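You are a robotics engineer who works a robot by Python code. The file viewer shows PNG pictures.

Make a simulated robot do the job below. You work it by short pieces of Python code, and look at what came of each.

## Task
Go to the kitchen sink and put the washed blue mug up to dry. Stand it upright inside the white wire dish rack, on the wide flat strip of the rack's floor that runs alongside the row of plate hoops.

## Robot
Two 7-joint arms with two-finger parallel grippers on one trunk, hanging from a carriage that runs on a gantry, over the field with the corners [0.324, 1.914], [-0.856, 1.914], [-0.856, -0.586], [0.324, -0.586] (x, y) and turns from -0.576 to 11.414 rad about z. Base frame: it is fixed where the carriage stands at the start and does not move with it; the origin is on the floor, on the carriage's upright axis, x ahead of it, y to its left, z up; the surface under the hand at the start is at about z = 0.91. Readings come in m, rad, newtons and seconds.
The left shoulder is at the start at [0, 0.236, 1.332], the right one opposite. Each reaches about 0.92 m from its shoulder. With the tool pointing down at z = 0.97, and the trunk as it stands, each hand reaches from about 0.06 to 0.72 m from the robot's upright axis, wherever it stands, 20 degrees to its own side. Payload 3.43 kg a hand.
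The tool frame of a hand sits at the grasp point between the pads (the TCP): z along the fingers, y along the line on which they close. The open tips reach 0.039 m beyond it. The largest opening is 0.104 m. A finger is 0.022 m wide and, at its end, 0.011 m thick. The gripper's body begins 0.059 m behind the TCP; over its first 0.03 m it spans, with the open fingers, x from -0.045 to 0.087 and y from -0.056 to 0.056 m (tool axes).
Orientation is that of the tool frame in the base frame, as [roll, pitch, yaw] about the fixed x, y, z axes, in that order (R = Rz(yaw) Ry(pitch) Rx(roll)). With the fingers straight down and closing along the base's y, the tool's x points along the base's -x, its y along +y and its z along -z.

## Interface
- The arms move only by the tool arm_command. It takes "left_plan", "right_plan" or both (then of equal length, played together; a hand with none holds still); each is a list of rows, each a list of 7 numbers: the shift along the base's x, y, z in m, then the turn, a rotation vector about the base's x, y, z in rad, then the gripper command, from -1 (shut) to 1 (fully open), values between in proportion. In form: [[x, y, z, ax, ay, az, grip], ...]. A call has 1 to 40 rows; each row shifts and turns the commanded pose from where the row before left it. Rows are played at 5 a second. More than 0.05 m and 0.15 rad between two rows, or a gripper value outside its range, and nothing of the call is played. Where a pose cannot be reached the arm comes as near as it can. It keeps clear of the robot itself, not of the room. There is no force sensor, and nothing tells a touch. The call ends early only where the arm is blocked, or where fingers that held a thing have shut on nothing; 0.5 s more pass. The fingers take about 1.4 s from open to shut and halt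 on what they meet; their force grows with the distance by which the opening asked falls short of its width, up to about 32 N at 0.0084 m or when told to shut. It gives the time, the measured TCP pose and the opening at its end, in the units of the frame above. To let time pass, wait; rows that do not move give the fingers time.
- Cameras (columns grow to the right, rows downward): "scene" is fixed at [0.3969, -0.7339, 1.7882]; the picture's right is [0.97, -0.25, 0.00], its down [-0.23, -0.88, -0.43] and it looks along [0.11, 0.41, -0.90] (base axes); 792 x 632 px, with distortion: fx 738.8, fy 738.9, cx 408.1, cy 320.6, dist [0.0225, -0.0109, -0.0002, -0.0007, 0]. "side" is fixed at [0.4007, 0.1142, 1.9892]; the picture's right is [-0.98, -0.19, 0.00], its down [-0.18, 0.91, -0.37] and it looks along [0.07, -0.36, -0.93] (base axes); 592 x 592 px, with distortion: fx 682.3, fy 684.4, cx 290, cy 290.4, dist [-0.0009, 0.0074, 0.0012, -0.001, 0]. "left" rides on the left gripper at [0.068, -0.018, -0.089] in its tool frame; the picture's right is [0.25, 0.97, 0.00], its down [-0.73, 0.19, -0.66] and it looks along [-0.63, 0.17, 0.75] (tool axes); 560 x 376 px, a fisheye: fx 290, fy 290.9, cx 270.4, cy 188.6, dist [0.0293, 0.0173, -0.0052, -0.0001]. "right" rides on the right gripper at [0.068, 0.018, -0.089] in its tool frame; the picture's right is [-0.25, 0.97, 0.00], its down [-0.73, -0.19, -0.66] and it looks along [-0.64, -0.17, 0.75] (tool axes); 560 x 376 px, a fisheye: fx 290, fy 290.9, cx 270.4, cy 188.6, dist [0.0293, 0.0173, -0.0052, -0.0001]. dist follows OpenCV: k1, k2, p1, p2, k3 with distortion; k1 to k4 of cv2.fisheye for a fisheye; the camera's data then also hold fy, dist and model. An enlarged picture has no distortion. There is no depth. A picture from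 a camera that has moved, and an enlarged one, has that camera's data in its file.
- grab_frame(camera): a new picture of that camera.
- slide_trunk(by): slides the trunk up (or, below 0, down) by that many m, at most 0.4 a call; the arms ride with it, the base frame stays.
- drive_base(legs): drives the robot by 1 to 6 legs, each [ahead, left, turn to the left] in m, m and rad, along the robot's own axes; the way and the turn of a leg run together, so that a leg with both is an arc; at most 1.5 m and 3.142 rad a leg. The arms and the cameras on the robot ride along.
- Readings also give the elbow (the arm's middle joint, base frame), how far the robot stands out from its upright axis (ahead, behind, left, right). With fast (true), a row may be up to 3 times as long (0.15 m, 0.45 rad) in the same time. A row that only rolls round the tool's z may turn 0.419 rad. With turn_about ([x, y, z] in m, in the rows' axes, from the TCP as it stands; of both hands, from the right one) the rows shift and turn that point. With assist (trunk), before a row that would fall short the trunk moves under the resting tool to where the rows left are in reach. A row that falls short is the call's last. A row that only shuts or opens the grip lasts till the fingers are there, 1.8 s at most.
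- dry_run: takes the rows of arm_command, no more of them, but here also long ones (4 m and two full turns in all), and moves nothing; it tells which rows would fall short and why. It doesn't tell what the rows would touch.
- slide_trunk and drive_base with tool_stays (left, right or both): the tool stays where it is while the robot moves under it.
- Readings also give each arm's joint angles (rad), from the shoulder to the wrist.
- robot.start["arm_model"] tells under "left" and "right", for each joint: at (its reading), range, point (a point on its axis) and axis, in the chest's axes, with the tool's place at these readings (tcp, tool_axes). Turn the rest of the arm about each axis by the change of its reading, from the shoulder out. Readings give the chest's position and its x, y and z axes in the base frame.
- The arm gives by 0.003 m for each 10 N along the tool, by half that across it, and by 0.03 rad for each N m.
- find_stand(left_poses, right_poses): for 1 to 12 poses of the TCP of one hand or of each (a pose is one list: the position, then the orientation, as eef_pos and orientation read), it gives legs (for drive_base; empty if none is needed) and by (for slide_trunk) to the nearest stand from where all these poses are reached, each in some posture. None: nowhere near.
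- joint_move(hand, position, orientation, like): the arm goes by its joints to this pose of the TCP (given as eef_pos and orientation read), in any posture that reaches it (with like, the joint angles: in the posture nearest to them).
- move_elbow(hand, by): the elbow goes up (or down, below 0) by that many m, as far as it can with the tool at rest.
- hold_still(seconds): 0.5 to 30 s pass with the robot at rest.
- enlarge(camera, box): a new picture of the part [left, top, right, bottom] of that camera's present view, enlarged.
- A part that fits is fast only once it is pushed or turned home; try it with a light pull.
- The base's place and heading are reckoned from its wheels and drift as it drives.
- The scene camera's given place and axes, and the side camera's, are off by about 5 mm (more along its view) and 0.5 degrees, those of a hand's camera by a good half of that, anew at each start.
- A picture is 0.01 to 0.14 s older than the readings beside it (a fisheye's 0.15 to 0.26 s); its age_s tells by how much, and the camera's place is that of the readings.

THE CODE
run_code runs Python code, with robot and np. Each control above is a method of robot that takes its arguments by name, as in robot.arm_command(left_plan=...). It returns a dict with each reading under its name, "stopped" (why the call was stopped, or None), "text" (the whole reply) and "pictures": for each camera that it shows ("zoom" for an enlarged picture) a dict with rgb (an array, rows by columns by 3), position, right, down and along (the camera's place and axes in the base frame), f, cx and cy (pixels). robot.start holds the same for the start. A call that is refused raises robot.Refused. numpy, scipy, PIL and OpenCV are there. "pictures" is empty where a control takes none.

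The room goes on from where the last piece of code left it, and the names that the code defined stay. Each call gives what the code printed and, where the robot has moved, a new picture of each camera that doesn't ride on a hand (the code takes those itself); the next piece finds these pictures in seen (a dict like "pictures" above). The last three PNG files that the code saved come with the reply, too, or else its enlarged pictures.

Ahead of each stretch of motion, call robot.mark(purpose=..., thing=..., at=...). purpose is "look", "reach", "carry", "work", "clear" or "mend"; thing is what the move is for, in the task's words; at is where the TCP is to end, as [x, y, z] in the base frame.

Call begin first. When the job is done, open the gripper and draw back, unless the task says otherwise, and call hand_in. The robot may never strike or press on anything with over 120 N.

Request:
begin()

```text
The code runs in /workdir/runs/start0.
t: 0.0
left_eef_pos: [0.6179, 0.4082, 1.1151]
left_orientation: [-3.141, 0.001, 3.141]
left_gripper_width: 0.104
left_joint angles: [0.272, 0.904, 0.195, 0.941, 1.916, 2.786, 1.644]
left_elbow: [0.2785, 0.3134, 1.1918]
right_eef_pos: [0.3774, -0.551, 1.1144]
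right_orientation: [-3.141, 0.0, 3.141]
right_gripper_width: 0.1042
right_joint angles: [0.696, -0.148, 1.571, 0.637, 1.847, 2.861, 1.15]
right_elbow: [0.1086, -0.3287, 1.1858]
trunk travel left (down, up): [-0.425, 0.215]
robot x, y, heading: [-0.0021, -0.0021, -0.001]
stands out: [0.668, 0.1, 0.475, 0.617]
chest position: [-0.0002, 0.0006, 1.3327]
chest axes: [[1.0, 0.0, 0.0], [0.0, 1.0, 0.0], [0.0, 0.0, 1.0]]
at 0 s; pictures: scene, side
```

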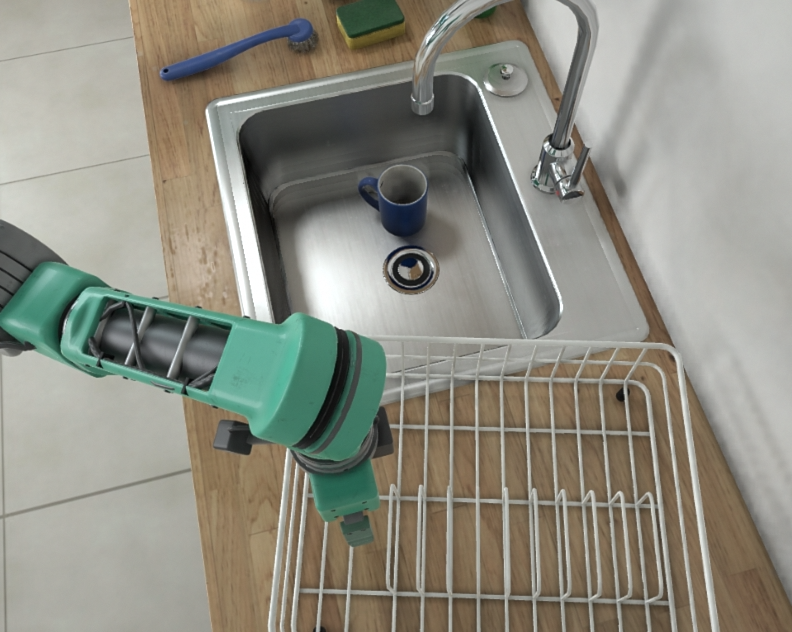

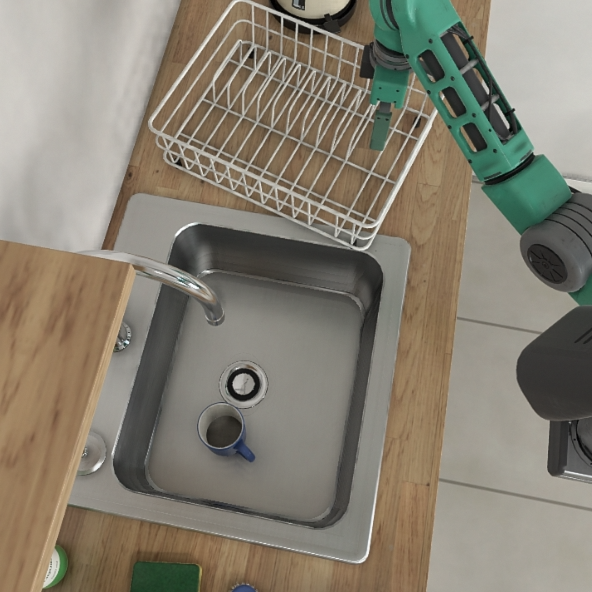

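```python
from PIL import Image
import cv2, json
print(robot.start.keys())
print(robot.start['arm_model'])
for k,v in robot.start['pictures'].items():
    print(k,{a:b for a,b in v.items() if a!='rgb'})
z1=robot.enlarge(camera='scene',box=[340,140,460,260])
z2=robot.enlarge(camera='side',box=[175,380,275,480])
for z in (z1,z2):
    print({a:b for a,b in z['pictures']['zoom'].items() if a!='rgb'}, z['pictures']['zoom']['rgb'].shape)
```

```text
dict_keys(['stopped', 'text', 't', 'left_eef_pos', 'left_orientation', 'left_gripper_width', 'left_joint angles', 'left_elbow', 'right_eef_pos', 'right_orientation', 'right_gripper_width', 'right_joint angles', 'right_elbow', 'trunk travel left (down, up)', 'robot x, y, heading', 'stands out', 'chest position', 'chest axes', 'pictures', 'arm_model'])
{'left': {'at': [0.27279, 0.90443, 0.19548, 0.94143, 1.9169, 2.7852, 1.64427], 'range': [[-1.8675, 1.8675], [-1.15192, 2.16421], [-0.45379, 1.65806], [0.03491, 2.56563], [-2.86234, 2.86234], [-2.86234, 2.86234], [-3.00197, 3.00197]], 'point': [[0.0, 0.2359, 0.1028], [0.0, 0.2359, 0.0], [0.1224, 0.2701, -0.0999], [0.2776, 0.3136, -0.1398], [0.3974, 0.3471, -0.1186], [0.6172, 0.4086, -0.0025], [0.6173, 0.4085, -0.0725]], 'axis': [[0.0, 0.0, 1.0], [0.2694, -0.963, 0.0], [0.2694, -0.963, 0.0], [0.2694, -0.963, 0.0], [-0.8583, -0.2401, -0.4534], [-0.8642, 0.0633, 0.4992], [-0.0011, 0.0002, 1.0]], 'slides': [False, False, False, False, False, False, False], 'tcp': [0.6174, 0.4085, -0.217], 'tool_axes': [[-1.0, -0.0004, -0.0011], [-0.0004, 1.0, -0.0002], [0.0011, -0.0002, -1.0]]}, 'right': {'at': [0.69656, -0.1487, 1.57132, 0.63792, 1.84708, 2.8599, 1.15052], 'range': [[-1.8675, 1.8675], [-1.15192, 2.16421], [-0.45379, 1.65806], [0.03491, 2.56563], [-2.86234, 2.86234], [-2.86234, 2.86234], [-3.00197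, 3.00197]], 'point': [[0.0, -0.2359, 0.1028], [0.0, -0.2359, 0.0], [-0.0184, -0.2205, -0.1599], [0.1085, -0.3267, -0.1467], [0.2036, -0.4063, -0.1231], [0.377, -0.5513, -0.0027], [0.377, -0.5513, -0.0727]], 'axis': [[0.0, 0.0, -1.0], [-0.6416, -0.767, 0.0], [-0.6416, -0.767, 0.0], [-0.6416, -0.767, 0.0], [0.6769, -0.5662, 0.4703], [0.7906, -0.3535, -0.5], [0.0002, -0.0001, -1.0]], 'slides': [False, False, False, False, False, False, False], 'tcp': [0.377, -0.5513, -0.2171], 'tool_axes': [[-1.0, 0.0001, -0.0002], [0.0001, 1.0, -0.0001], [0.0002, -0.0001, -1.0]]}}
scene {'position': array([ 0.3969, -0.7339,  1.7882]), 'right': array([ 0.9682, -0.2503,  0.    ]), 'down': array([-0.2262, -0.875 , -0.4281]), 'along': array([ 0.1072,  0.4145, -0.9037]), 'f': 738.8, 'cx': 408.1, 'cy': 320.6, 'fy': 738.9, 'dist': array([ 0.0225, -0.0109, -0.0002, -0.0007,  0.    ]), 'model': 'radial', 'age_s': 0.051}
right {'position': array([ 0.31  , -0.5342,  1.2037]), 'right': array([0.2539, 0.9673, 0.0012]), 'down': array([ 0.7286, -0.192 ,  0.6575]), 'along': array([ 0.6361, -0.1661, -0.7535]), 'f': 290.0, 'cx': 270.4, 'cy': 188.6, 'fy': 290.9, 'dist': array([ 0.0293,  0.0173, -0.0052, -0.0001]), 'model': 'fisheye', 'age_s': 0.174}
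left {'position': array([0.5486, 0.3899, 1.2021]), 'right': array([-2.531e-01,  9.674e-01, -1.000e-04]), 'down': array([0.7292, 0.1908, 0.6572]), 'along': array([ 0.6358,  0.1662, -0.7537]), 'f': 290.0, 'cx': 270.4, 'cy': 188.6, 'fy': 290.9, 'dist': array([ 0.0293,  0.0173, -0.0052, -0.0001]), 'model': 'fisheye', 'age_s': 0.21}
side {'position': array([0.4007, 0.1142, 1.9892]), 'right': array([-0.9821, -0.1885,  0.    ]), 'down': array([-0.1754,  0.9135, -0.367 ]), 'along': array([ 0.0692, -0.3604, -0.9302]), 'f': 682.3, 'cx': 290.0, 'cy': 290.4, 'fy': 684.4, 'dist': array([-0.0009,  0.0074,  0.0012, -0.001 ,  0.    ]), 'model': 'radial', 'age_s': 0.066}
{'position': array([ 0.3969, -0.7339,  1.7882]), 'right': array([ 0.9682, -0.2503,  0.    ]), 'down': array([-0.2262, -0.875 , -0.4281]), 'along': array([ 0.1072,  0.4145, -0.9037]), 'f': 3899.9, 'cx': 438.5, 'cy': 951.9, 'age_s': 0.051} (632, 792, 3)
{'position': array([0.4007, 0.1142, 1.9892]), 'right': array([-0.9821, -0.1885,  0.    ]), 'down': array([-0.1754,  0.9135, -0.367 ]), 'along': array([ 0.0692, -0.3604, -0.9302]), 'f': 4042.2, 'cx': 680.4, 'cy': -527.7, 'age_s': 0.066} (592, 592, 3)
at 0 s; pictures: 002_zoom.png, 003_zoom.png
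```

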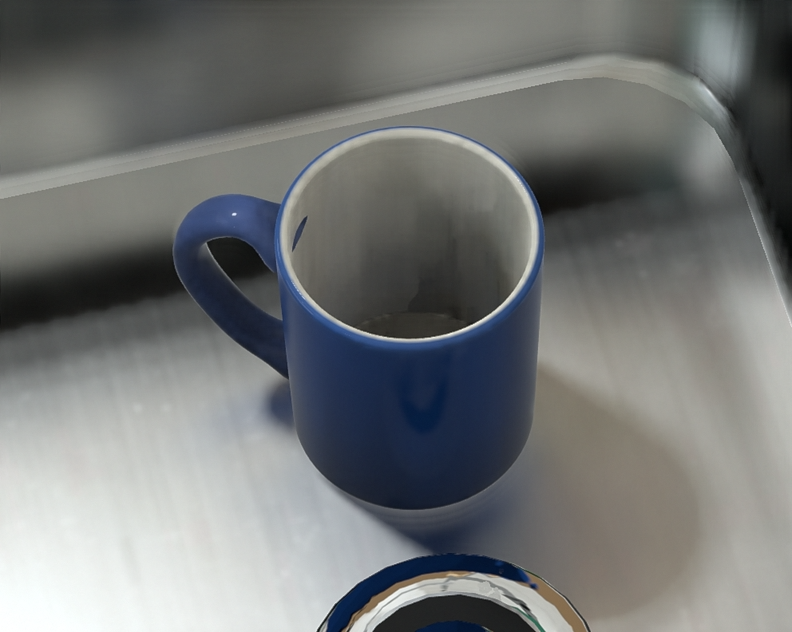

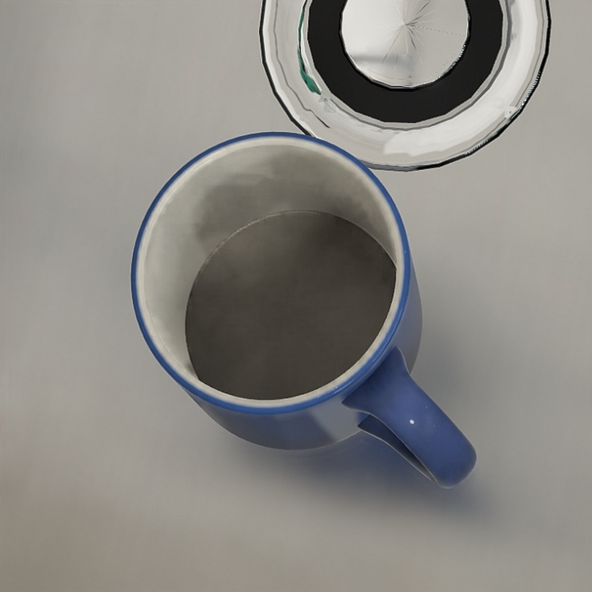

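```python
def ray(p,u,v):
    K=np.array([[p['f'],0,p['cx']],[0,p.get('fy',p['f']),p['cy']],[0,0,1.]])
    pt=np.array([[[u,v]]],float)
    if p.get('model')=='fisheye': n=cv2.fisheye.undistortPoints(pt,K,np.array(p['dist'],float))[0,0]
    elif 'dist' in p: n=cv2.undistortPoints(pt,K,np.array(p['dist'],float))[0,0]
    else: n=np.array([(u-p['cx'])/p['f'],(v-p['cy'])/p['f']])
    d=n[0]*p['right']+n[1]*p['down']+p['along']
    return np.array(p['position']),d/np.linalg.norm(d)
def onz(p,u,v,z):
    o,d=ray(p,u,v); return o+d*(z-o[2])/d[2]
def tri(*obs):
    A=np.zeros((3,3));b=np.zeros(3);rs=[ray(*o) for o in obs]
    for o,d in rs:
        M=np.eye(3)-np.outer(d,d);A+=M;b+=M@o
    x=np.linalg.solve(A,b)
    return x,[float(np.linalg.norm(np.cross(x-o,d))) for o,d in rs]
def proj(p,X):
    X=np.atleast_2d(X)-p['position']
    c=np.stack([X@p['right'],X@p['down'],X@p['along']],1)
    K=np.array([[p['f'],0,p['cx']],[0,p.get('fy',p['f']),p['cy']],[0,0,1.]])
    if p.get('model')=='fisheye': return cv2.fisheye.projectPoints(c[None],np.zeros(3),np.zeros(3),K,np.array(p['dist'],float))[0][0]
    return cv2.projectPoints(c,np.zeros(3),np.zeros(3),K,np.array(p.get('dist',np.zeros(5)),float))[0][:,0]
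np.set_printoptions(precision=4,suppress=True)
Z1=z1['pictures']['zoom'];Z2=z2['pictures']['zoom']
print('rim',tri((Z1,409.5,237),(Z2,271,272.5)))
c=tri((Z1,409.5,237),(Z2,271,272.5))[0]
for p,pts in ((Z1,[(275,237),(544,237),(410,126),(410,348)]),(Z2,[(131,272),(411,272),(271,132),(271,414)])):
    print([np.linalg.norm(onz(p,*q,c[2])-c) for q in pts])
print('handle',tri((Z1,185,235),(Z2,460,470)))
S=robot.start['pictures']['scene'];D=robot.start['pictures']['side']
print('drain',tri((S,411,270),(D,243.5,384)))
z3=robot.enlarge(camera='scene',box=[260,300,730,632])
z4=robot.enlarge(camera='side',box=[140,0,440,270])
Z3=z3['pictures']['zoom'];Z4=z4['pictures']['zoom']
Image.fromarray(Z3['rgb']).save('a.png');Image.fromarray(Z4['rgb']).save('b.png')
Image.fromarray(np.vstack([robot.start['pictures']['right']['rgb'],robot.start['pictures']['left']['rgb']])).save('c.png')
```

```text
rim (array([ 0.5571, -0.0701,  0.8383]), [0.0026316647553762886, 0.002631664755376467])
[np.float64(0.03716285550463534), np.float64(0.042254047556748636), np.float64(0.04118156592667454), np.float64(0.038424063193014356)]
[np.float64(0.037187669449201696), np.float64(0.04232111581058316), np.float64(0.0396309841241334), np.float64(0.040423806600169414)]
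handle (array([ 0.4959, -0.0303,  0.8069]), [0.003129273746473276, 0.0031292737464732375])
drain (array([ 0.5455, -0.1688,  0.7443]), [0.0024093099143056578, 0.0024093099143054375])
at 0 s; pictures: a.png, b.png, c.png
```

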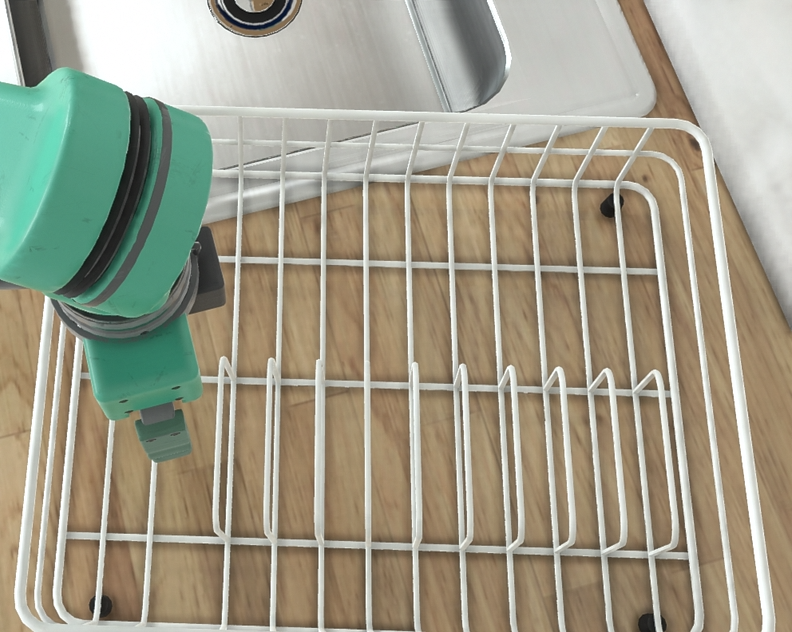

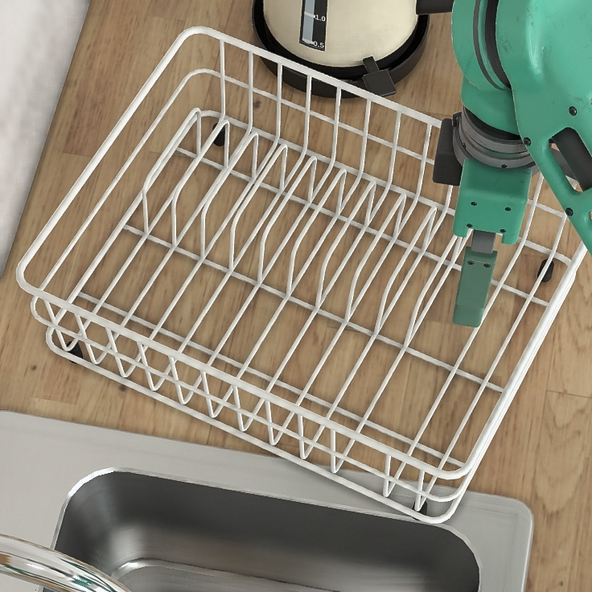

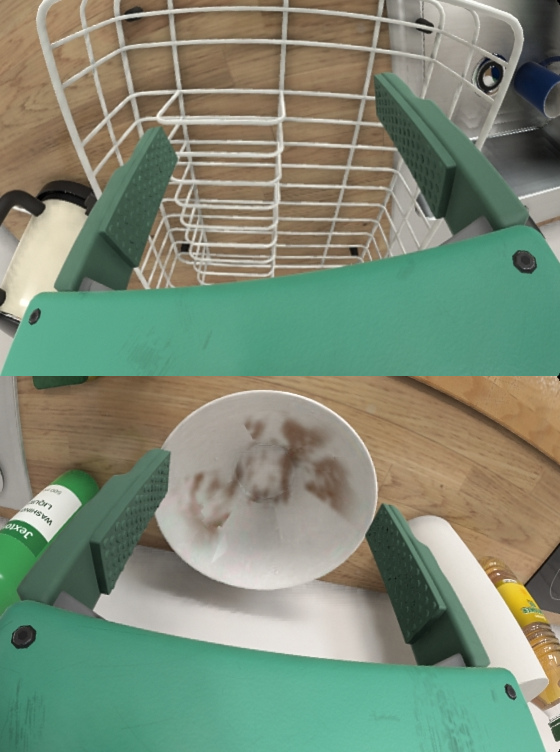

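```python
print('A far',tri((Z3,657,271),(Z4,76,295)))
print('B far',tri((Z3,675,394),(Z4,122,227)))
print('B near',tri((Z3,78,376),(Z4,505,391)))
print('C far',tri((Z3,695,556),(Z4,174,149)))
print('C near',tri((Z3,63,535),(Z4,551,305)))
print('foot',tri((Z3,611,207),(Z4,76,351)))
print('foot',tri((Z3,100,606),(Z4,546,270)))
print('rim far sink corner',tri((Z3,701,131),(Z4,21,280)))
print('hoop last top',tri((Z3,657,372),(Z4,146,190)))
print('spout',tri((S,422,108),(D,215,320)))
for z in (0.93,):
  for q in [(657,271),(220,260),(675,394),(78,376),(695,556),(63,535),(220,173),(625,185)]: print(q,onz(Z3,*q,z))
z5=robot.enlarge(camera='side',box=[70,220,270,360]);Z5=z5['pictures']['zoom']
z6=robot.enlarge(camera='scene',box=[380,0,640,220]);Z6=z6['pictures']['zoom']
z7=robot.enlarge(camera='side',box=[200,100,360,230]);Z7=z7['pictures']['zoom']
```

```text
A far (array([ 0.7385, -0.5576,  0.933 ]), [0.0014528236944581908, 0.0014528236944578632])
B far (array([ 0.716 , -0.6408,  0.9323]), [0.0027462562749790676, 0.002746256274979185])
B near (array([ 0.3312, -0.5287,  0.9367]), [0.0016086022381144374, 0.0016086022381144665])
C far (array([ 0.6881, -0.7399,  0.9321]), [0.0029148630699750086, 0.002914863069975096])
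C near (array([ 0.3019, -0.6265,  0.9373]), [0.0013202169344707134, 0.001320216934470792])
foot (array([ 0.7264, -0.503 ,  0.9266]), [0.0022357489031104476, 0.0022357489031103865])
foot (array([ 0.3127, -0.6729,  0.9246]), [0.0012981367027114943, 0.0012981367027116077])
rim far sink corner (array([ 0.7576, -0.4983,  1.0372]), [0.004443850617878225, 0.004443850617878228])
hoop last top (array([ 0.6834, -0.633 ,  1.0036]), [0.0029350254466209372, 0.002935025446621199])
spout (array([ 0.5593, -0.1636,  1.1144]), [0.001839544756579077, 0.0018395447565790056])
(657, 271) [ 0.7413 -0.557   0.93  ]
(220, 260) [ 0.4429 -0.4715  0.93  ]
(675, 394) [ 0.7198 -0.6407  0.93  ]
(78, 376) [ 0.329  -0.5271  0.93  ]
(695, 556) [ 0.6919 -0.7402  0.93  ]
(63, 535) [ 0.2998 -0.6256  0.93  ]
(220, 173) [ 0.4588 -0.4072  0.93  ]
(625, 185) [ 0.7436 -0.4905  0.93  ]
at 0 s; pictures: 006_zoom.png, 007_zoom.png, 008_zoom.png
```

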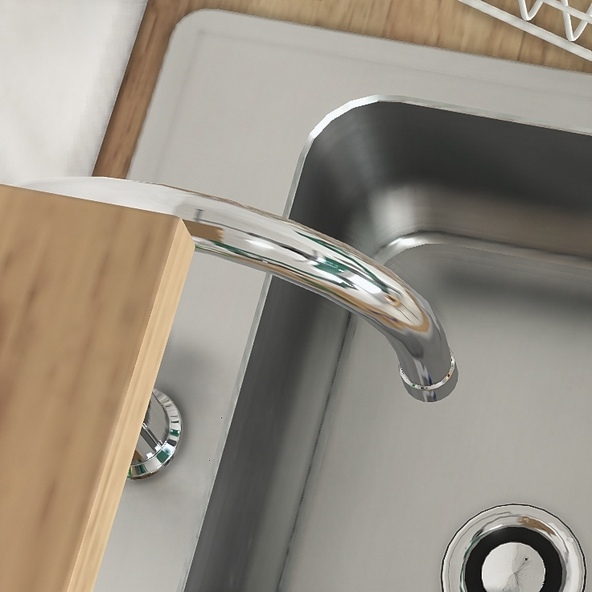

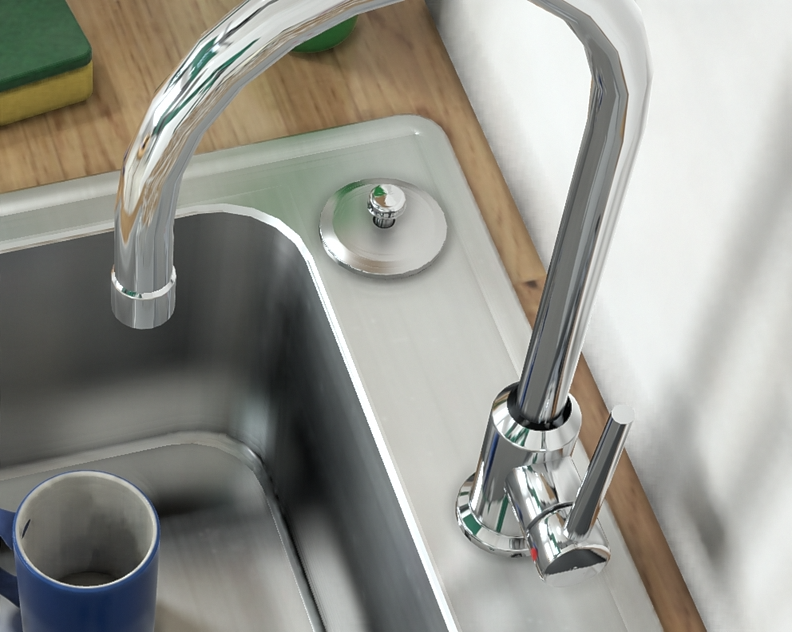

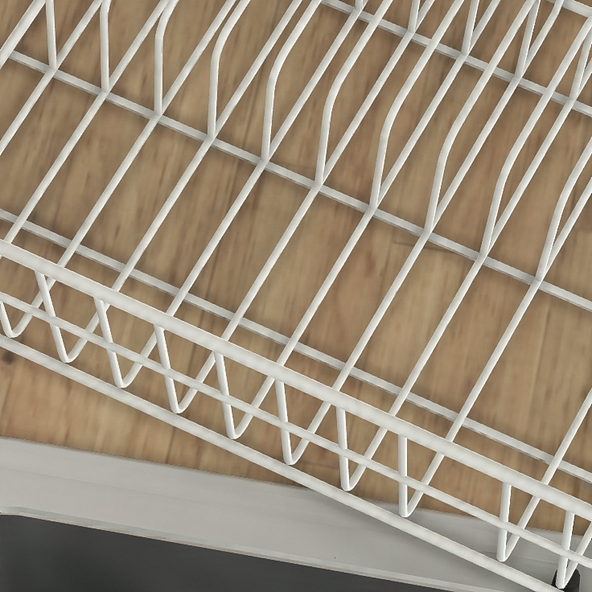

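```python
R0=robot.grab_frame(camera='right')['pictures']['right']
Image.fromarray(R0['rgb']).resize((1680,1128),Image.LANCZOS).save('a.png')
z8=robot.enlarge(camera='scene',box=[380,350,580,520]);Z8=z8['pictures']['zoom']
Image.fromarray(Z8['rgb']).save('b.png')
z9=robot.enlarge(camera='right',box=[240,70,420,230]);Z9=z9['pictures']['zoom']
Image.fromarray(Z9['rgb']).save('c.png')
print({a:b for a,b in Z9.items() if a!='rgb'})
for z in (1.4,1.5,1.6): print('shelf corner',onz(D,130,263,z),onz(D,30,590,z))
for q in [(190,224),(383,265),(345,520),(113,470)]: print('sink',onz(D,*q,0.912))
```

```text
{'position': array([ 0.31  , -0.5342,  1.2037]), 'right': array([0.2539, 0.9673, 0.0012]), 'down': array([ 0.7286, -0.192 ,  0.6575]), 'along': array([ 0.6361, -0.1661, -0.7535]), 'f': 794.9, 'cx': 87.9, 'cy': 404.3, 'age_s': 0.174}
shelf corner [ 0.5979 -0.1129  1.4   ] [0.5983 0.1735 1.4   ]
shelf corner [ 0.5644 -0.0743  1.5   ] [0.5648 0.1635 1.5   ]
shelf corner [ 0.531  -0.0358  1.6   ] [0.5312 0.1534 1.6   ]
sink [ 0.6778 -0.3933  0.912 ]
sink [ 0.3323 -0.3795  0.912 ]
sink [0.3303 0.0431 0.912 ]
sink [0.6921 0.0383 0.912 ]
at 0 s; pictures: a.png, b.png, c.png
```

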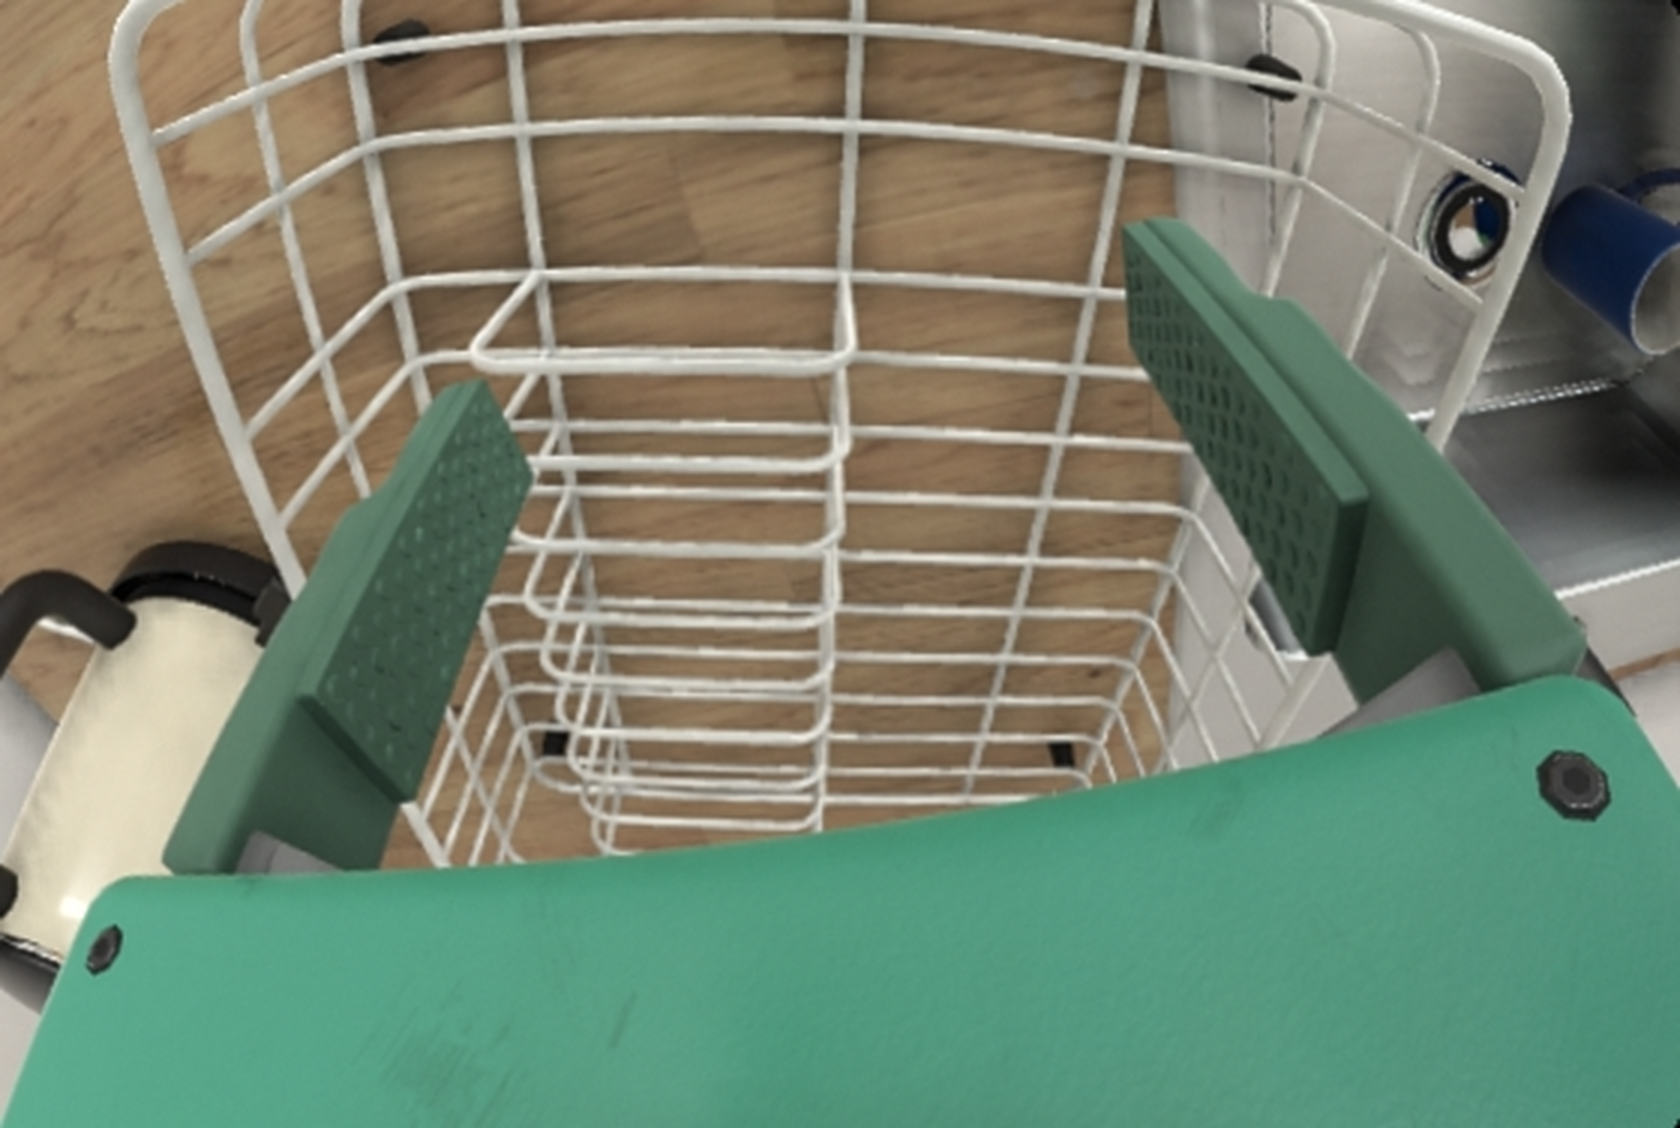

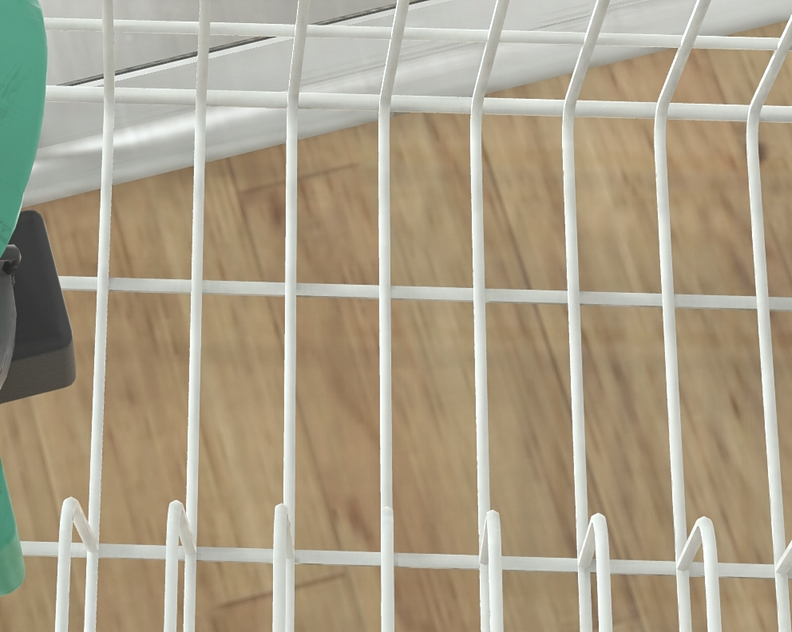

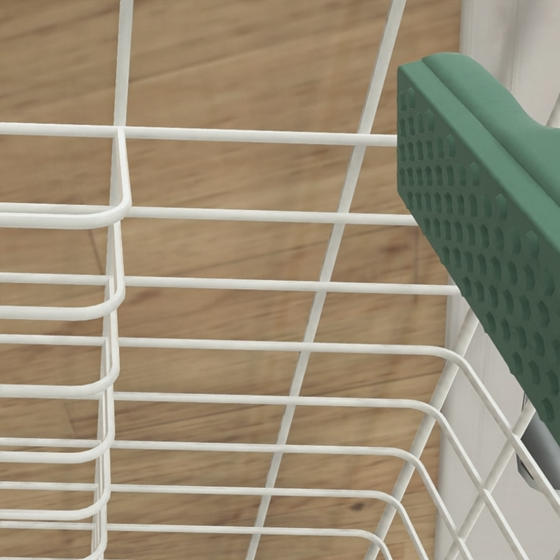

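```python
A8=[(103,284),(197,287),(291,289),(385,292),(479,295),(574,298),(668,301),(762,303)]
A9=[(362,140),(342,218),(323,287),(307,347),(292,401),(280,449),(268,492),(258,531)]
A7=[(452,414),(396,390),(340,366),(284,342),(229,318),(175,294),(122,271),(68,247)]
for i in range(8):
    x,e=tri((Z8,*A8[i]),(Z9,*A9[i]))
    print(i+1,x,np.round(e,4),proj(Z7,x)[0])
B8=[(92,551),(190,554),(289,556),(387,559),(485,562),(585,565),(683,568),(781,571)]
B7=[(540,285),(484,259),(429,235),(374,211),(318,187),(264,164),(211,140),(157,117)]
for i in range(8): print('B',i+1,tri((Z8,*B8[i]),(Z7,*B7[i])))
print(tri((Z8,*B8[0]),(Z7,*B7[0]),(Z9,120,132)),tri((Z7,*B7[0]),(Z9,120,132)))
print('drain3',tri((S,411,270),(D,243.5,384),(R0,1470/3-.33,225/3-.33)))
# mug overlay
def circ(c,r,n=90):
    t=np.linspace(0,2*np.pi,n);return np.array(c)+np.stack([r*np.cos(t),r*np.sin(t),0*t],1)
def over(p,curves,s=1):
    im=cv2.resize(np.ascontiguousarray(p['rgb']),None,fx=s,fy=s,interpolation=cv2.INTER_CUBIC)
    for C in curves:
        q=(proj(p,C)+.5)*s-.5
        cv2.polylines(im,[np.round(q*16).astype(np.int32)],False,(255,0,0),1,cv2.LINE_AA,4)
    return im
c1=onz(Z1,409.5,237,0.838);c2=onz(Z2,271,272.5,0.838)
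print(c1,c2)
Image.fromarray(over(Z1,[circ(c1,.040),circ(c1-[0,0,.094],.038)])).save('a.png')
Image.fromarray(over(Z2,[circ(c2,.040),circ(c2-[0,0,.094],.038)])).save('b.png')
Image.fromarray(over(R0,[circ(c,.040),circ(c-[0,0,.094],.038)],5)[150:700,2200:]).save('c.png')
```

```text
1 [ 0.4576 -0.4649  0.9046] [0.0019 0.0019] [442.6044 467.5337]
2 [ 0.4873 -0.4748  0.9083] [0.0019 0.0019] [386.1645 435.8476]
3 [ 0.5167 -0.4847  0.9118] [0.0014 0.0014] [330.403  404.7041]
4 [ 0.5461 -0.4941  0.9138] [0.0013 0.0013] [274.8555 376.015 ]
5 [ 0.5752 -0.5037  0.916 ] [0.0011 0.0011] [220.1743 347.0866]
6 [ 0.6048 -0.5126  0.9171] [0.0012 0.0012] [164.7123 320.3902]
7 [ 0.6339 -0.5218  0.9184] [0.001 0.001] [110.7796 293.5343]
8 [ 0.663  -0.5305  0.9195] [0.0009 0.0009] [ 56.9031 267.7795]
B 1 (array([ 0.429 , -0.5573,  0.9328]), [0.002047418645403183, 0.0020474186454032786])
B 2 (array([ 0.458, -0.566,  0.934]), [0.0019628642059168365, 0.0019628642059168404])
B 3 (array([ 0.4871, -0.5743,  0.9344]), [0.0022683364119943294, 0.0022683364119941733])
B 4 (array([ 0.516 , -0.5827,  0.9345]), [0.00225318391864556, 0.0022531839186456866])
B 5 (array([ 0.5453, -0.5912,  0.9346]), [0.0018659065767446875, 0.0018659065767447148])
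B 6 (array([ 0.5745, -0.5997,  0.9343]), [0.002184989925890977, 0.0021849899258910817])
B 7 (array([ 0.6032, -0.6082,  0.935 ]), [0.0022362228357638856, 0.0022362228357640976])
B 8 (array([ 0.6322, -0.6165,  0.9349]), [0.0019983587208880706, 0.001998358720888285])
(array([ 0.4269, -0.5556,  0.9283]), [0.004393289929339633, 0.003797587282419623, 0.006309672523041742]) (array([ 0.4235, -0.5535,  0.9336]), [0.004348664064534505, 0.00434866406453457])
drain3 (array([ 0.5409, -0.1662,  0.7413]), [0.00745208938138577, 0.0038738637465474193, 0.010616732542937496])
[ 0.5598 -0.0698  0.838 ] [ 0.5545 -0.07    0.838 ]
at 0 s; pictures: a.png, b.png, c.png
```

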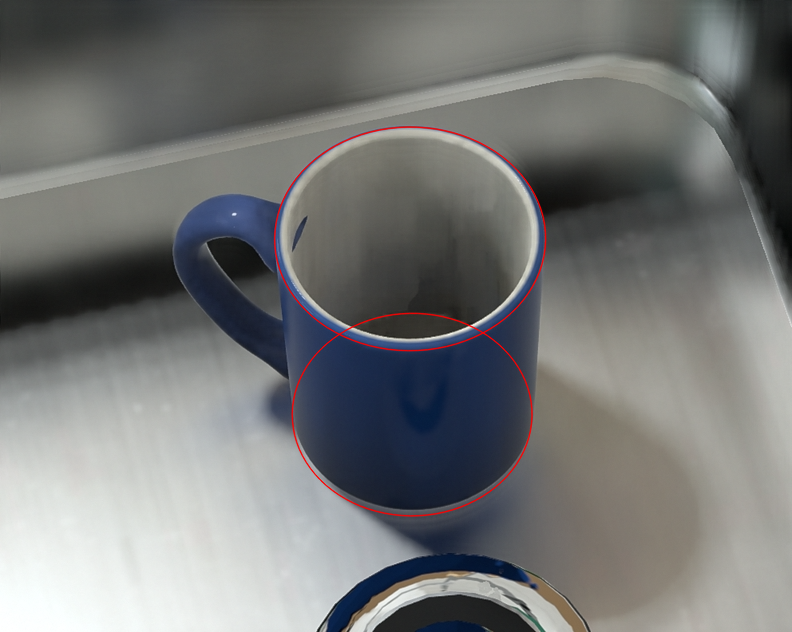

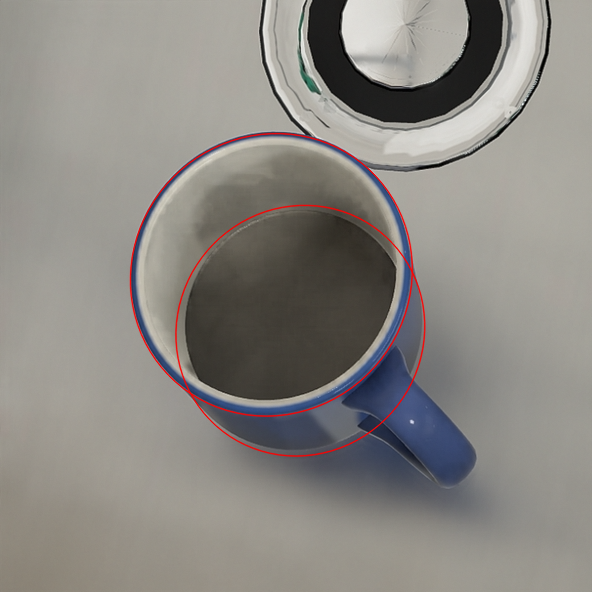

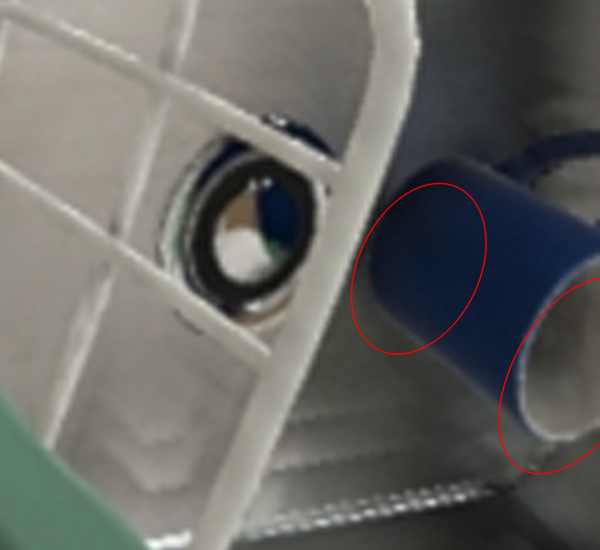

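```python
from scipy.interpolate import CubicSpline, PchipInterpolator
from scipy.spatial.transform import Rotation as Rot
h=onz(Z2,452,455,0.822)-c2; print('handle dir',np.degrees(np.arctan2(h[1],h[0])),h)
w=np.array([0.377,-0.551,1.33])
cs=[circ(w,.06),circ(w-[0,0,.09],.06)]
Image.fromarray(over(S,cs,2)[500:1200,300:1000]).save('a.png')
Image.fromarray(over(D,cs,3)[0:600,900:1600]).save('b.png')
def path(pts,yaw=0.,grip=1.,vmax=0.04,yaw_span=(0,1),ramp=3):
    pts=np.array(pts,float);d=np.r_[0,np.cumsum(np.linalg.norm(np.diff(pts,axis=0),axis=1))]
    f=PchipInterpolator(d,pts);u=np.linspace(0,d[-1],1000);P=f(u)
    s=np.r_[0,np.cumsum(np.linalg.norm(np.diff(P,axis=0),axis=1))];L=s[-1]
    n=1
    while True:
        v=np.array([min(1,(i+1)/(ramp+1),(n-i)/(ramp+1)) for i in range(n)])
        if v.sum()*vmax>=L:break
        n+=1
    sk=np.r_[0,np.cumsum(v)]/v.sum()*L
    Q=np.stack([np.interp(sk,s,P[:,k]) for k in range(3)],1)
    t=np.clip((sk/L-yaw_span[0])/(yaw_span[1]-yaw_span[0]),0,1);Y=yaw*t*t*(3-2*t)
    return [[*map(float,Q[i+1]-Q[i]),0.,0.,float(Y[i+1]-Y[i]),grip] for i in range(n)],Q
p0=np.array(robot.start['right_eef_pos'])
pre=np.array([0.553,-0.068,0.905])
rows1,Q1=path([p0,[0.39,-0.33,1.11],[0.425,-0.16,1.05],[0.50,-0.072,0.965],pre],np.radians(-15))
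sp=np.array([0.559,-0.164])
print(len(rows1),np.c_[Q1,np.linalg.norm(Q1[:,:2]-sp,axis=1)])
print(robot.dry_run(right_plan=rows1+[[0,0,-.087,0,0,0,1],[0,0,.05,0,0,0,-1],[-.13,-.07,.2,0,0,.2,-1],[0,-.17,.07,0,0,.2,-1],[.09,-.19,0,0,0,.2,-1],[0,0,-.13,0,0,0,-1]])['text'])
```

```text
handle dir 147.54969462631155 [-0.0598  0.038  -0.016 ]
19 [[ 0.3774 -0.551   1.1144  0.4275]
 [ 0.3774 -0.5411  1.1144  0.4185]
 [ 0.3777 -0.5213  1.1143  0.4006]
 [ 0.3785 -0.4915  1.1141  0.374 ]
 [ 0.3804 -0.4519  1.1135  0.3388]
 [ 0.383  -0.4123  1.1127  0.3044]
 [ 0.3862 -0.3728  1.1115  0.2711]
 [ 0.3897 -0.3333  1.1101  0.2395]
 [ 0.394  -0.2943  1.1054  0.2102]
 [ 0.3999 -0.2565  1.095   0.184 ]
 [ 0.4072 -0.2202  1.0808  0.1619]
 [ 0.4163 -0.1854  1.0641  0.1443]
 [ 0.4282 -0.1524  1.0455  0.1314]
 [ 0.4444 -0.1222  1.0258  0.1219]
 [ 0.4643 -0.0958  1.0039  0.1167]
 [ 0.4877 -0.0763  0.9787  0.113 ]
 [ 0.5136 -0.0703  0.9495  0.1041]
 [ 0.5333 -0.0686  0.9273  0.0988]
 [ 0.5464 -0.0681  0.9124  0.0968]
 [ 0.553  -0.068   0.905   0.0962]]
right hand would fall short: row 3, 4, 5, 6, 7, 8, 9, 10, 20, 23, 24 (row 3: joint 3, 6 at its end (1 is at the shoulder); short by 0.026 m and 0.0 rad; another posture of the arm reaches the last pose; with assist the robot looks for a place from which the rows are in reach)
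at 0 s; pictures: scene, side, a.png, b.png
```

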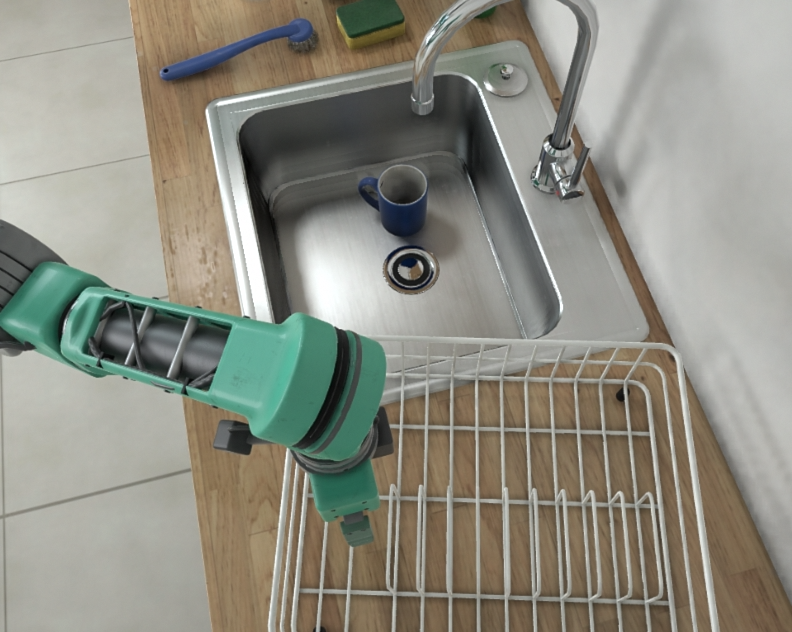

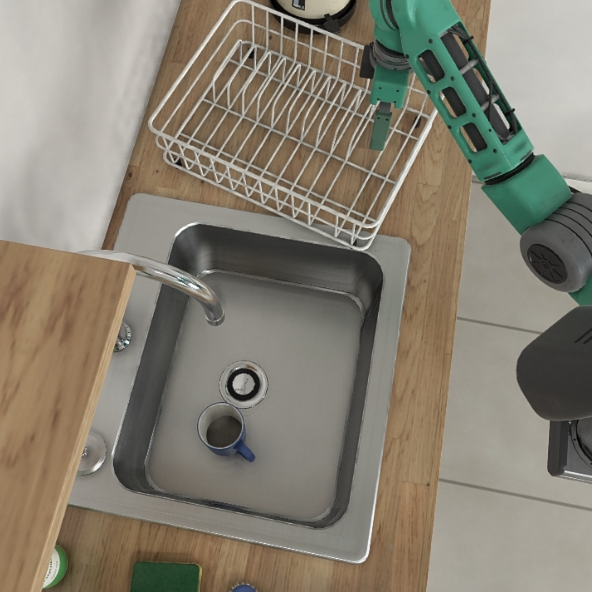

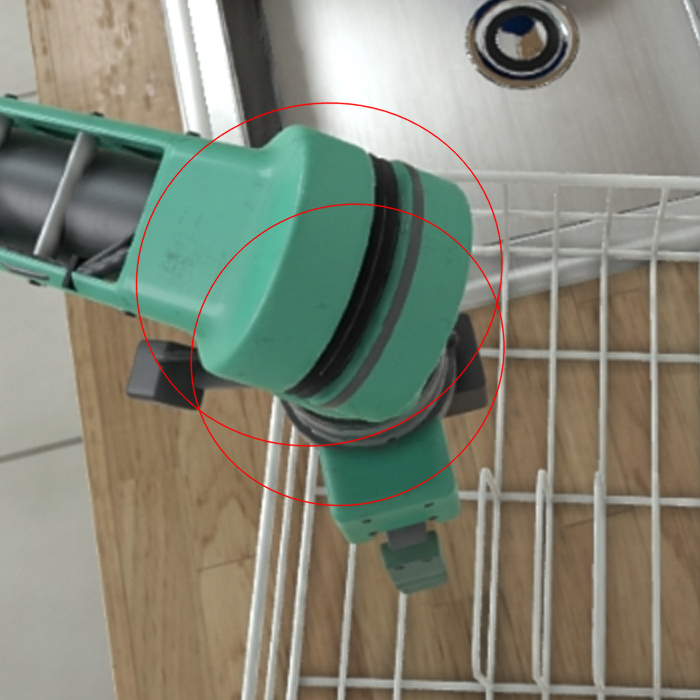

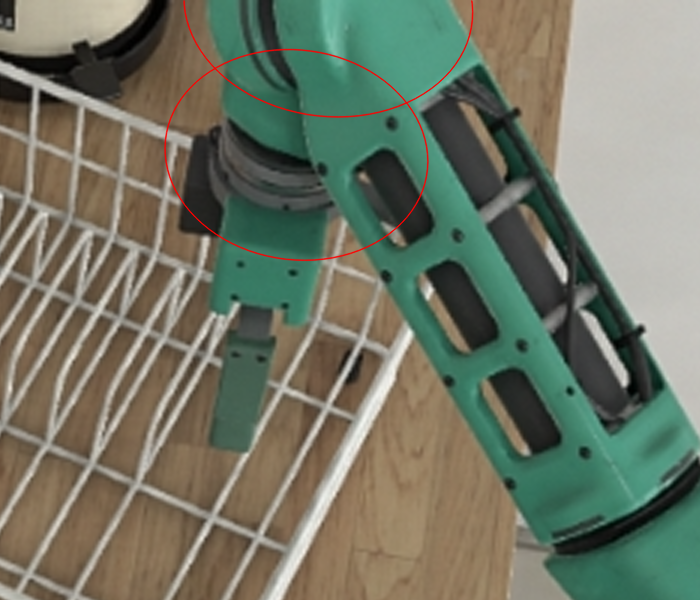

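```python
from scipy.optimize import least_squares
M=robot.start['arm_model']['right'];q0=np.array(M['at']);lo,hi=np.array(M['range']).T
def fk(q,M=M,all=False):
    R=np.eye(3);t=np.zeros(3);pts=[]
    for i in range(7):
        a=np.array(M['axis'][i]);a/=np.linalg.norm(a);p=np.array(M['point'][i])
        pts.append(R@p+t)
        Ri=Rot.from_rotvec(a*(q[i]-M['at'][i])).as_matrix()
        t=t+R@(p-Ri@p);R=R@Ri
    out=(R@np.array(M['tcp'])+t,R@np.array(M['tool_axes']).T)
    return out+(np.array(pts),) if all else out
Rd=np.diag([-1.,1,-1])
def ik(p,R,qs,chest=np.array([0,0,1.3327])):
    def f(q):
        x,Rr=fk(q);return np.r_[x+chest-p,0.3*Rot.from_matrix(Rr@R.T).as_rotvec(),0.001*(q-qs)]
    r=least_squares(f,np.clip(qs,lo+1e-4,hi-1e-4),bounds=(lo,hi),max_nfev=60)
    return r.x,np.linalg.norm(r.fun[:6])
# planar map by sampling
import itertools
g=[np.linspace(lo[i],hi[i],n) for i,n in ((1,200),(2,80),(3,100))]
P=np.array(M['point']);dirn=(P[5]-P[1])[:2];dirn/=np.linalg.norm(dirn)
cz=lambda v:v[:2]@dirn+1j*v[2]
l1,l2,l3=cz(P[2]-P[1]),cz(P[3]-P[2]),cz(P[5]-P[3]);fa=cz(-np.array(M['axis'][4]))*-1
a,b,cc=np.meshgrid(g[0]-q0[1],g[1]-q0[2],g[2]-q0[3],indexing='ij')
W=l1*np.exp(1j*a)+l2*np.exp(1j*(a+b))+l3*np.exp(1j*(a+b+cc));el=np.degrees(np.angle(fa)+a+b+cc)
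print(abs(l1),abs(l2),abs(l3),np.degrees(np.angle(fa)))
ok=(el<28.1)&(W.real>0)
for z in np.arange(0.78,1.25,0.02):
    m=ok&(abs(W.imag+1.3327-0.2145-z)<0.002)
    print(round(z,2),(round(W.real[m].min(),3),round(W.real[m].max(),3)) if m.any() else None)
ori=lambda d:[np.pi,0,np.pi+np.radians(d)]
print(robot.find_stand(right_poses=[[0.557,-0.07,0.818,*ori(-15)],[0.53,-0.50,1.01,*ori(20)],[0.53,-0.50,1.14,*ori(20)],[0.47,-0.3,1.14,*ori(10)]])['text'])
```

```text
0.1616902284473562 0.1660008713391817 0.3785147414911732 28.054411122829073
0.78 (np.float64(0.002), np.float64(0.621))
0.8 (np.float64(0.026), np.float64(0.631))
0.82 (np.float64(0.052), np.float64(0.641))
0.84 (np.float64(0.07), np.float64(0.65))
0.86 (np.float64(0.09), np.float64(0.658))
0.88 (np.float64(0.109), np.float64(0.665))
0.9 (np.float64(0.118), np.float64(0.672))
0.92 (np.float64(0.129), np.float64(0.678))
0.94 (np.float64(0.136), np.float64(0.684))
0.96 (np.float64(0.147), np.float64(0.688))
0.98 (np.float64(0.148), np.float64(0.693))
1.0 (np.float64(0.156), np.float64(0.696))
1.02 (np.float64(0.155), np.float64(0.699))
1.04 (np.float64(0.257), np.float64(0.702))
1.06 (np.float64(0.3), np.float64(0.704))
1.08 (np.float64(0.422), np.float64(0.705))
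1.1 (np.float64(0.453), np.float64(0.706))
1.12 (np.float64(0.484), np.float64(0.706))
1.14 (np.float64(0.5), np.float64(0.706))
1.16 (np.float64(0.519), np.float64(0.705))
1.18 (np.float64(0.526), np.float64(0.704))
1.2 (np.float64(0.537), np.float64(0.702))
1.22 (np.float64(0.549), np.float64(0.699))
1.24 (np.float64(0.588), np.float64(0.696))
legs: [[0.15, 0.075, 0.0]]
by: 0.1
at 0 s; pictures: scene, side
```

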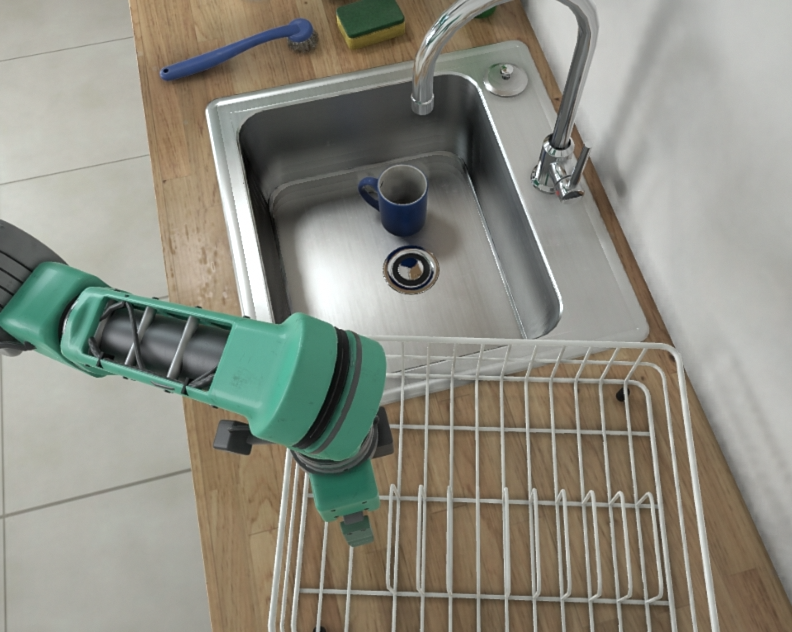

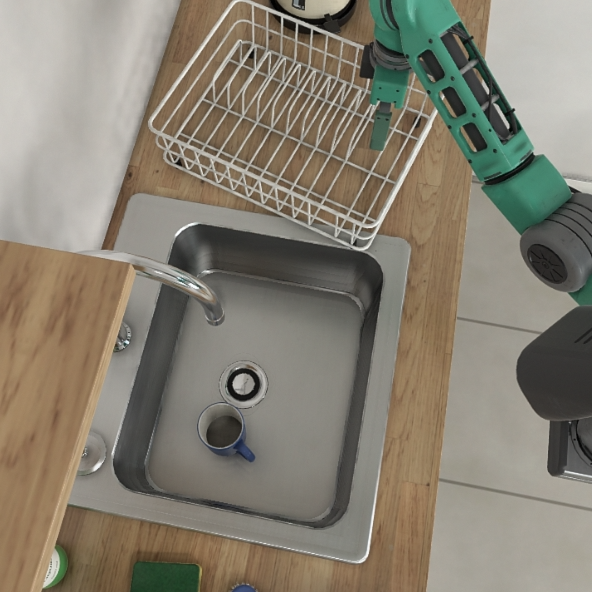

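```python
rows1,Q1=path([p0,[0.44,-0.47,1.114],[0.475,-0.37,1.11],[0.465,-0.28,1.088],[0.447,-0.18,1.04],[0.49,-0.08,0.97],pre],np.radians(-15))
print(len(rows1),np.c_[Q1,np.linalg.norm(Q1[:,:2]-sp,axis=1),np.linalg.norm(Q1[:,:2]-[0,-.236],axis=1)])
print(robot.dry_run(right_plan=rows1)['text'])
print(robot.dry_run(right_plan=rows1+[[0.0005,0,-.01,0,0,0,1]]*9)['text'])
```

```text
20 [[ 0.3774 -0.551   1.1144  0.4275  0.4916]
 [ 0.3841 -0.5444  1.1144  0.4187  0.4926]
 [ 0.3972 -0.5308  1.1144  0.4009  0.4946]
 [ 0.4153 -0.5091  1.1143  0.3738  0.4971]
 [ 0.436  -0.4776  1.1141  0.3369  0.4985]
 [ 0.453  -0.444   1.1135  0.2994  0.4985]
 [ 0.4676 -0.4093  1.1123  0.2618  0.4987]
 [ 0.475  -0.3726  1.1102  0.2248  0.4942]
 [ 0.4728 -0.3354  1.1045  0.1919  0.4832]
 [ 0.4679 -0.2995  1.0943  0.1633  0.4721]
 [ 0.4623 -0.2642  1.0823  0.1392  0.4632]
 [ 0.4546 -0.2305  1.0674  0.1237  0.4547]
 [ 0.4482 -0.1976  1.05    0.1158  0.4499]
 [ 0.4482 -0.1648  1.0317  0.1108  0.4538]
 [ 0.4563 -0.1324  1.0144  0.1074  0.4679]
 [ 0.4698 -0.1026  0.9958  0.1083  0.4884]
 [ 0.4886 -0.0808  0.9719  0.109   0.5126]
 [ 0.5125 -0.0725  0.9441  0.1026  0.5379]
 [ 0.5325 -0.0692  0.9244  0.0985  0.558 ]
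 [ 0.5461 -0.0681  0.9114  0.0967  0.5713]
 [ 0.553  -0.068   0.905   0.0962  0.578 ]]
every row is in reach
right hand would fall short: row 26, 27, 28, 29 (row 26: joint 7 at its end (1 is at the shoulder); short by 0.009 m and 0.0 rad; another posture of the arm reaches the last pose; with assist the robot looks for a place from which the rows are in reach)
at 0 s; pictures: scene, side
```

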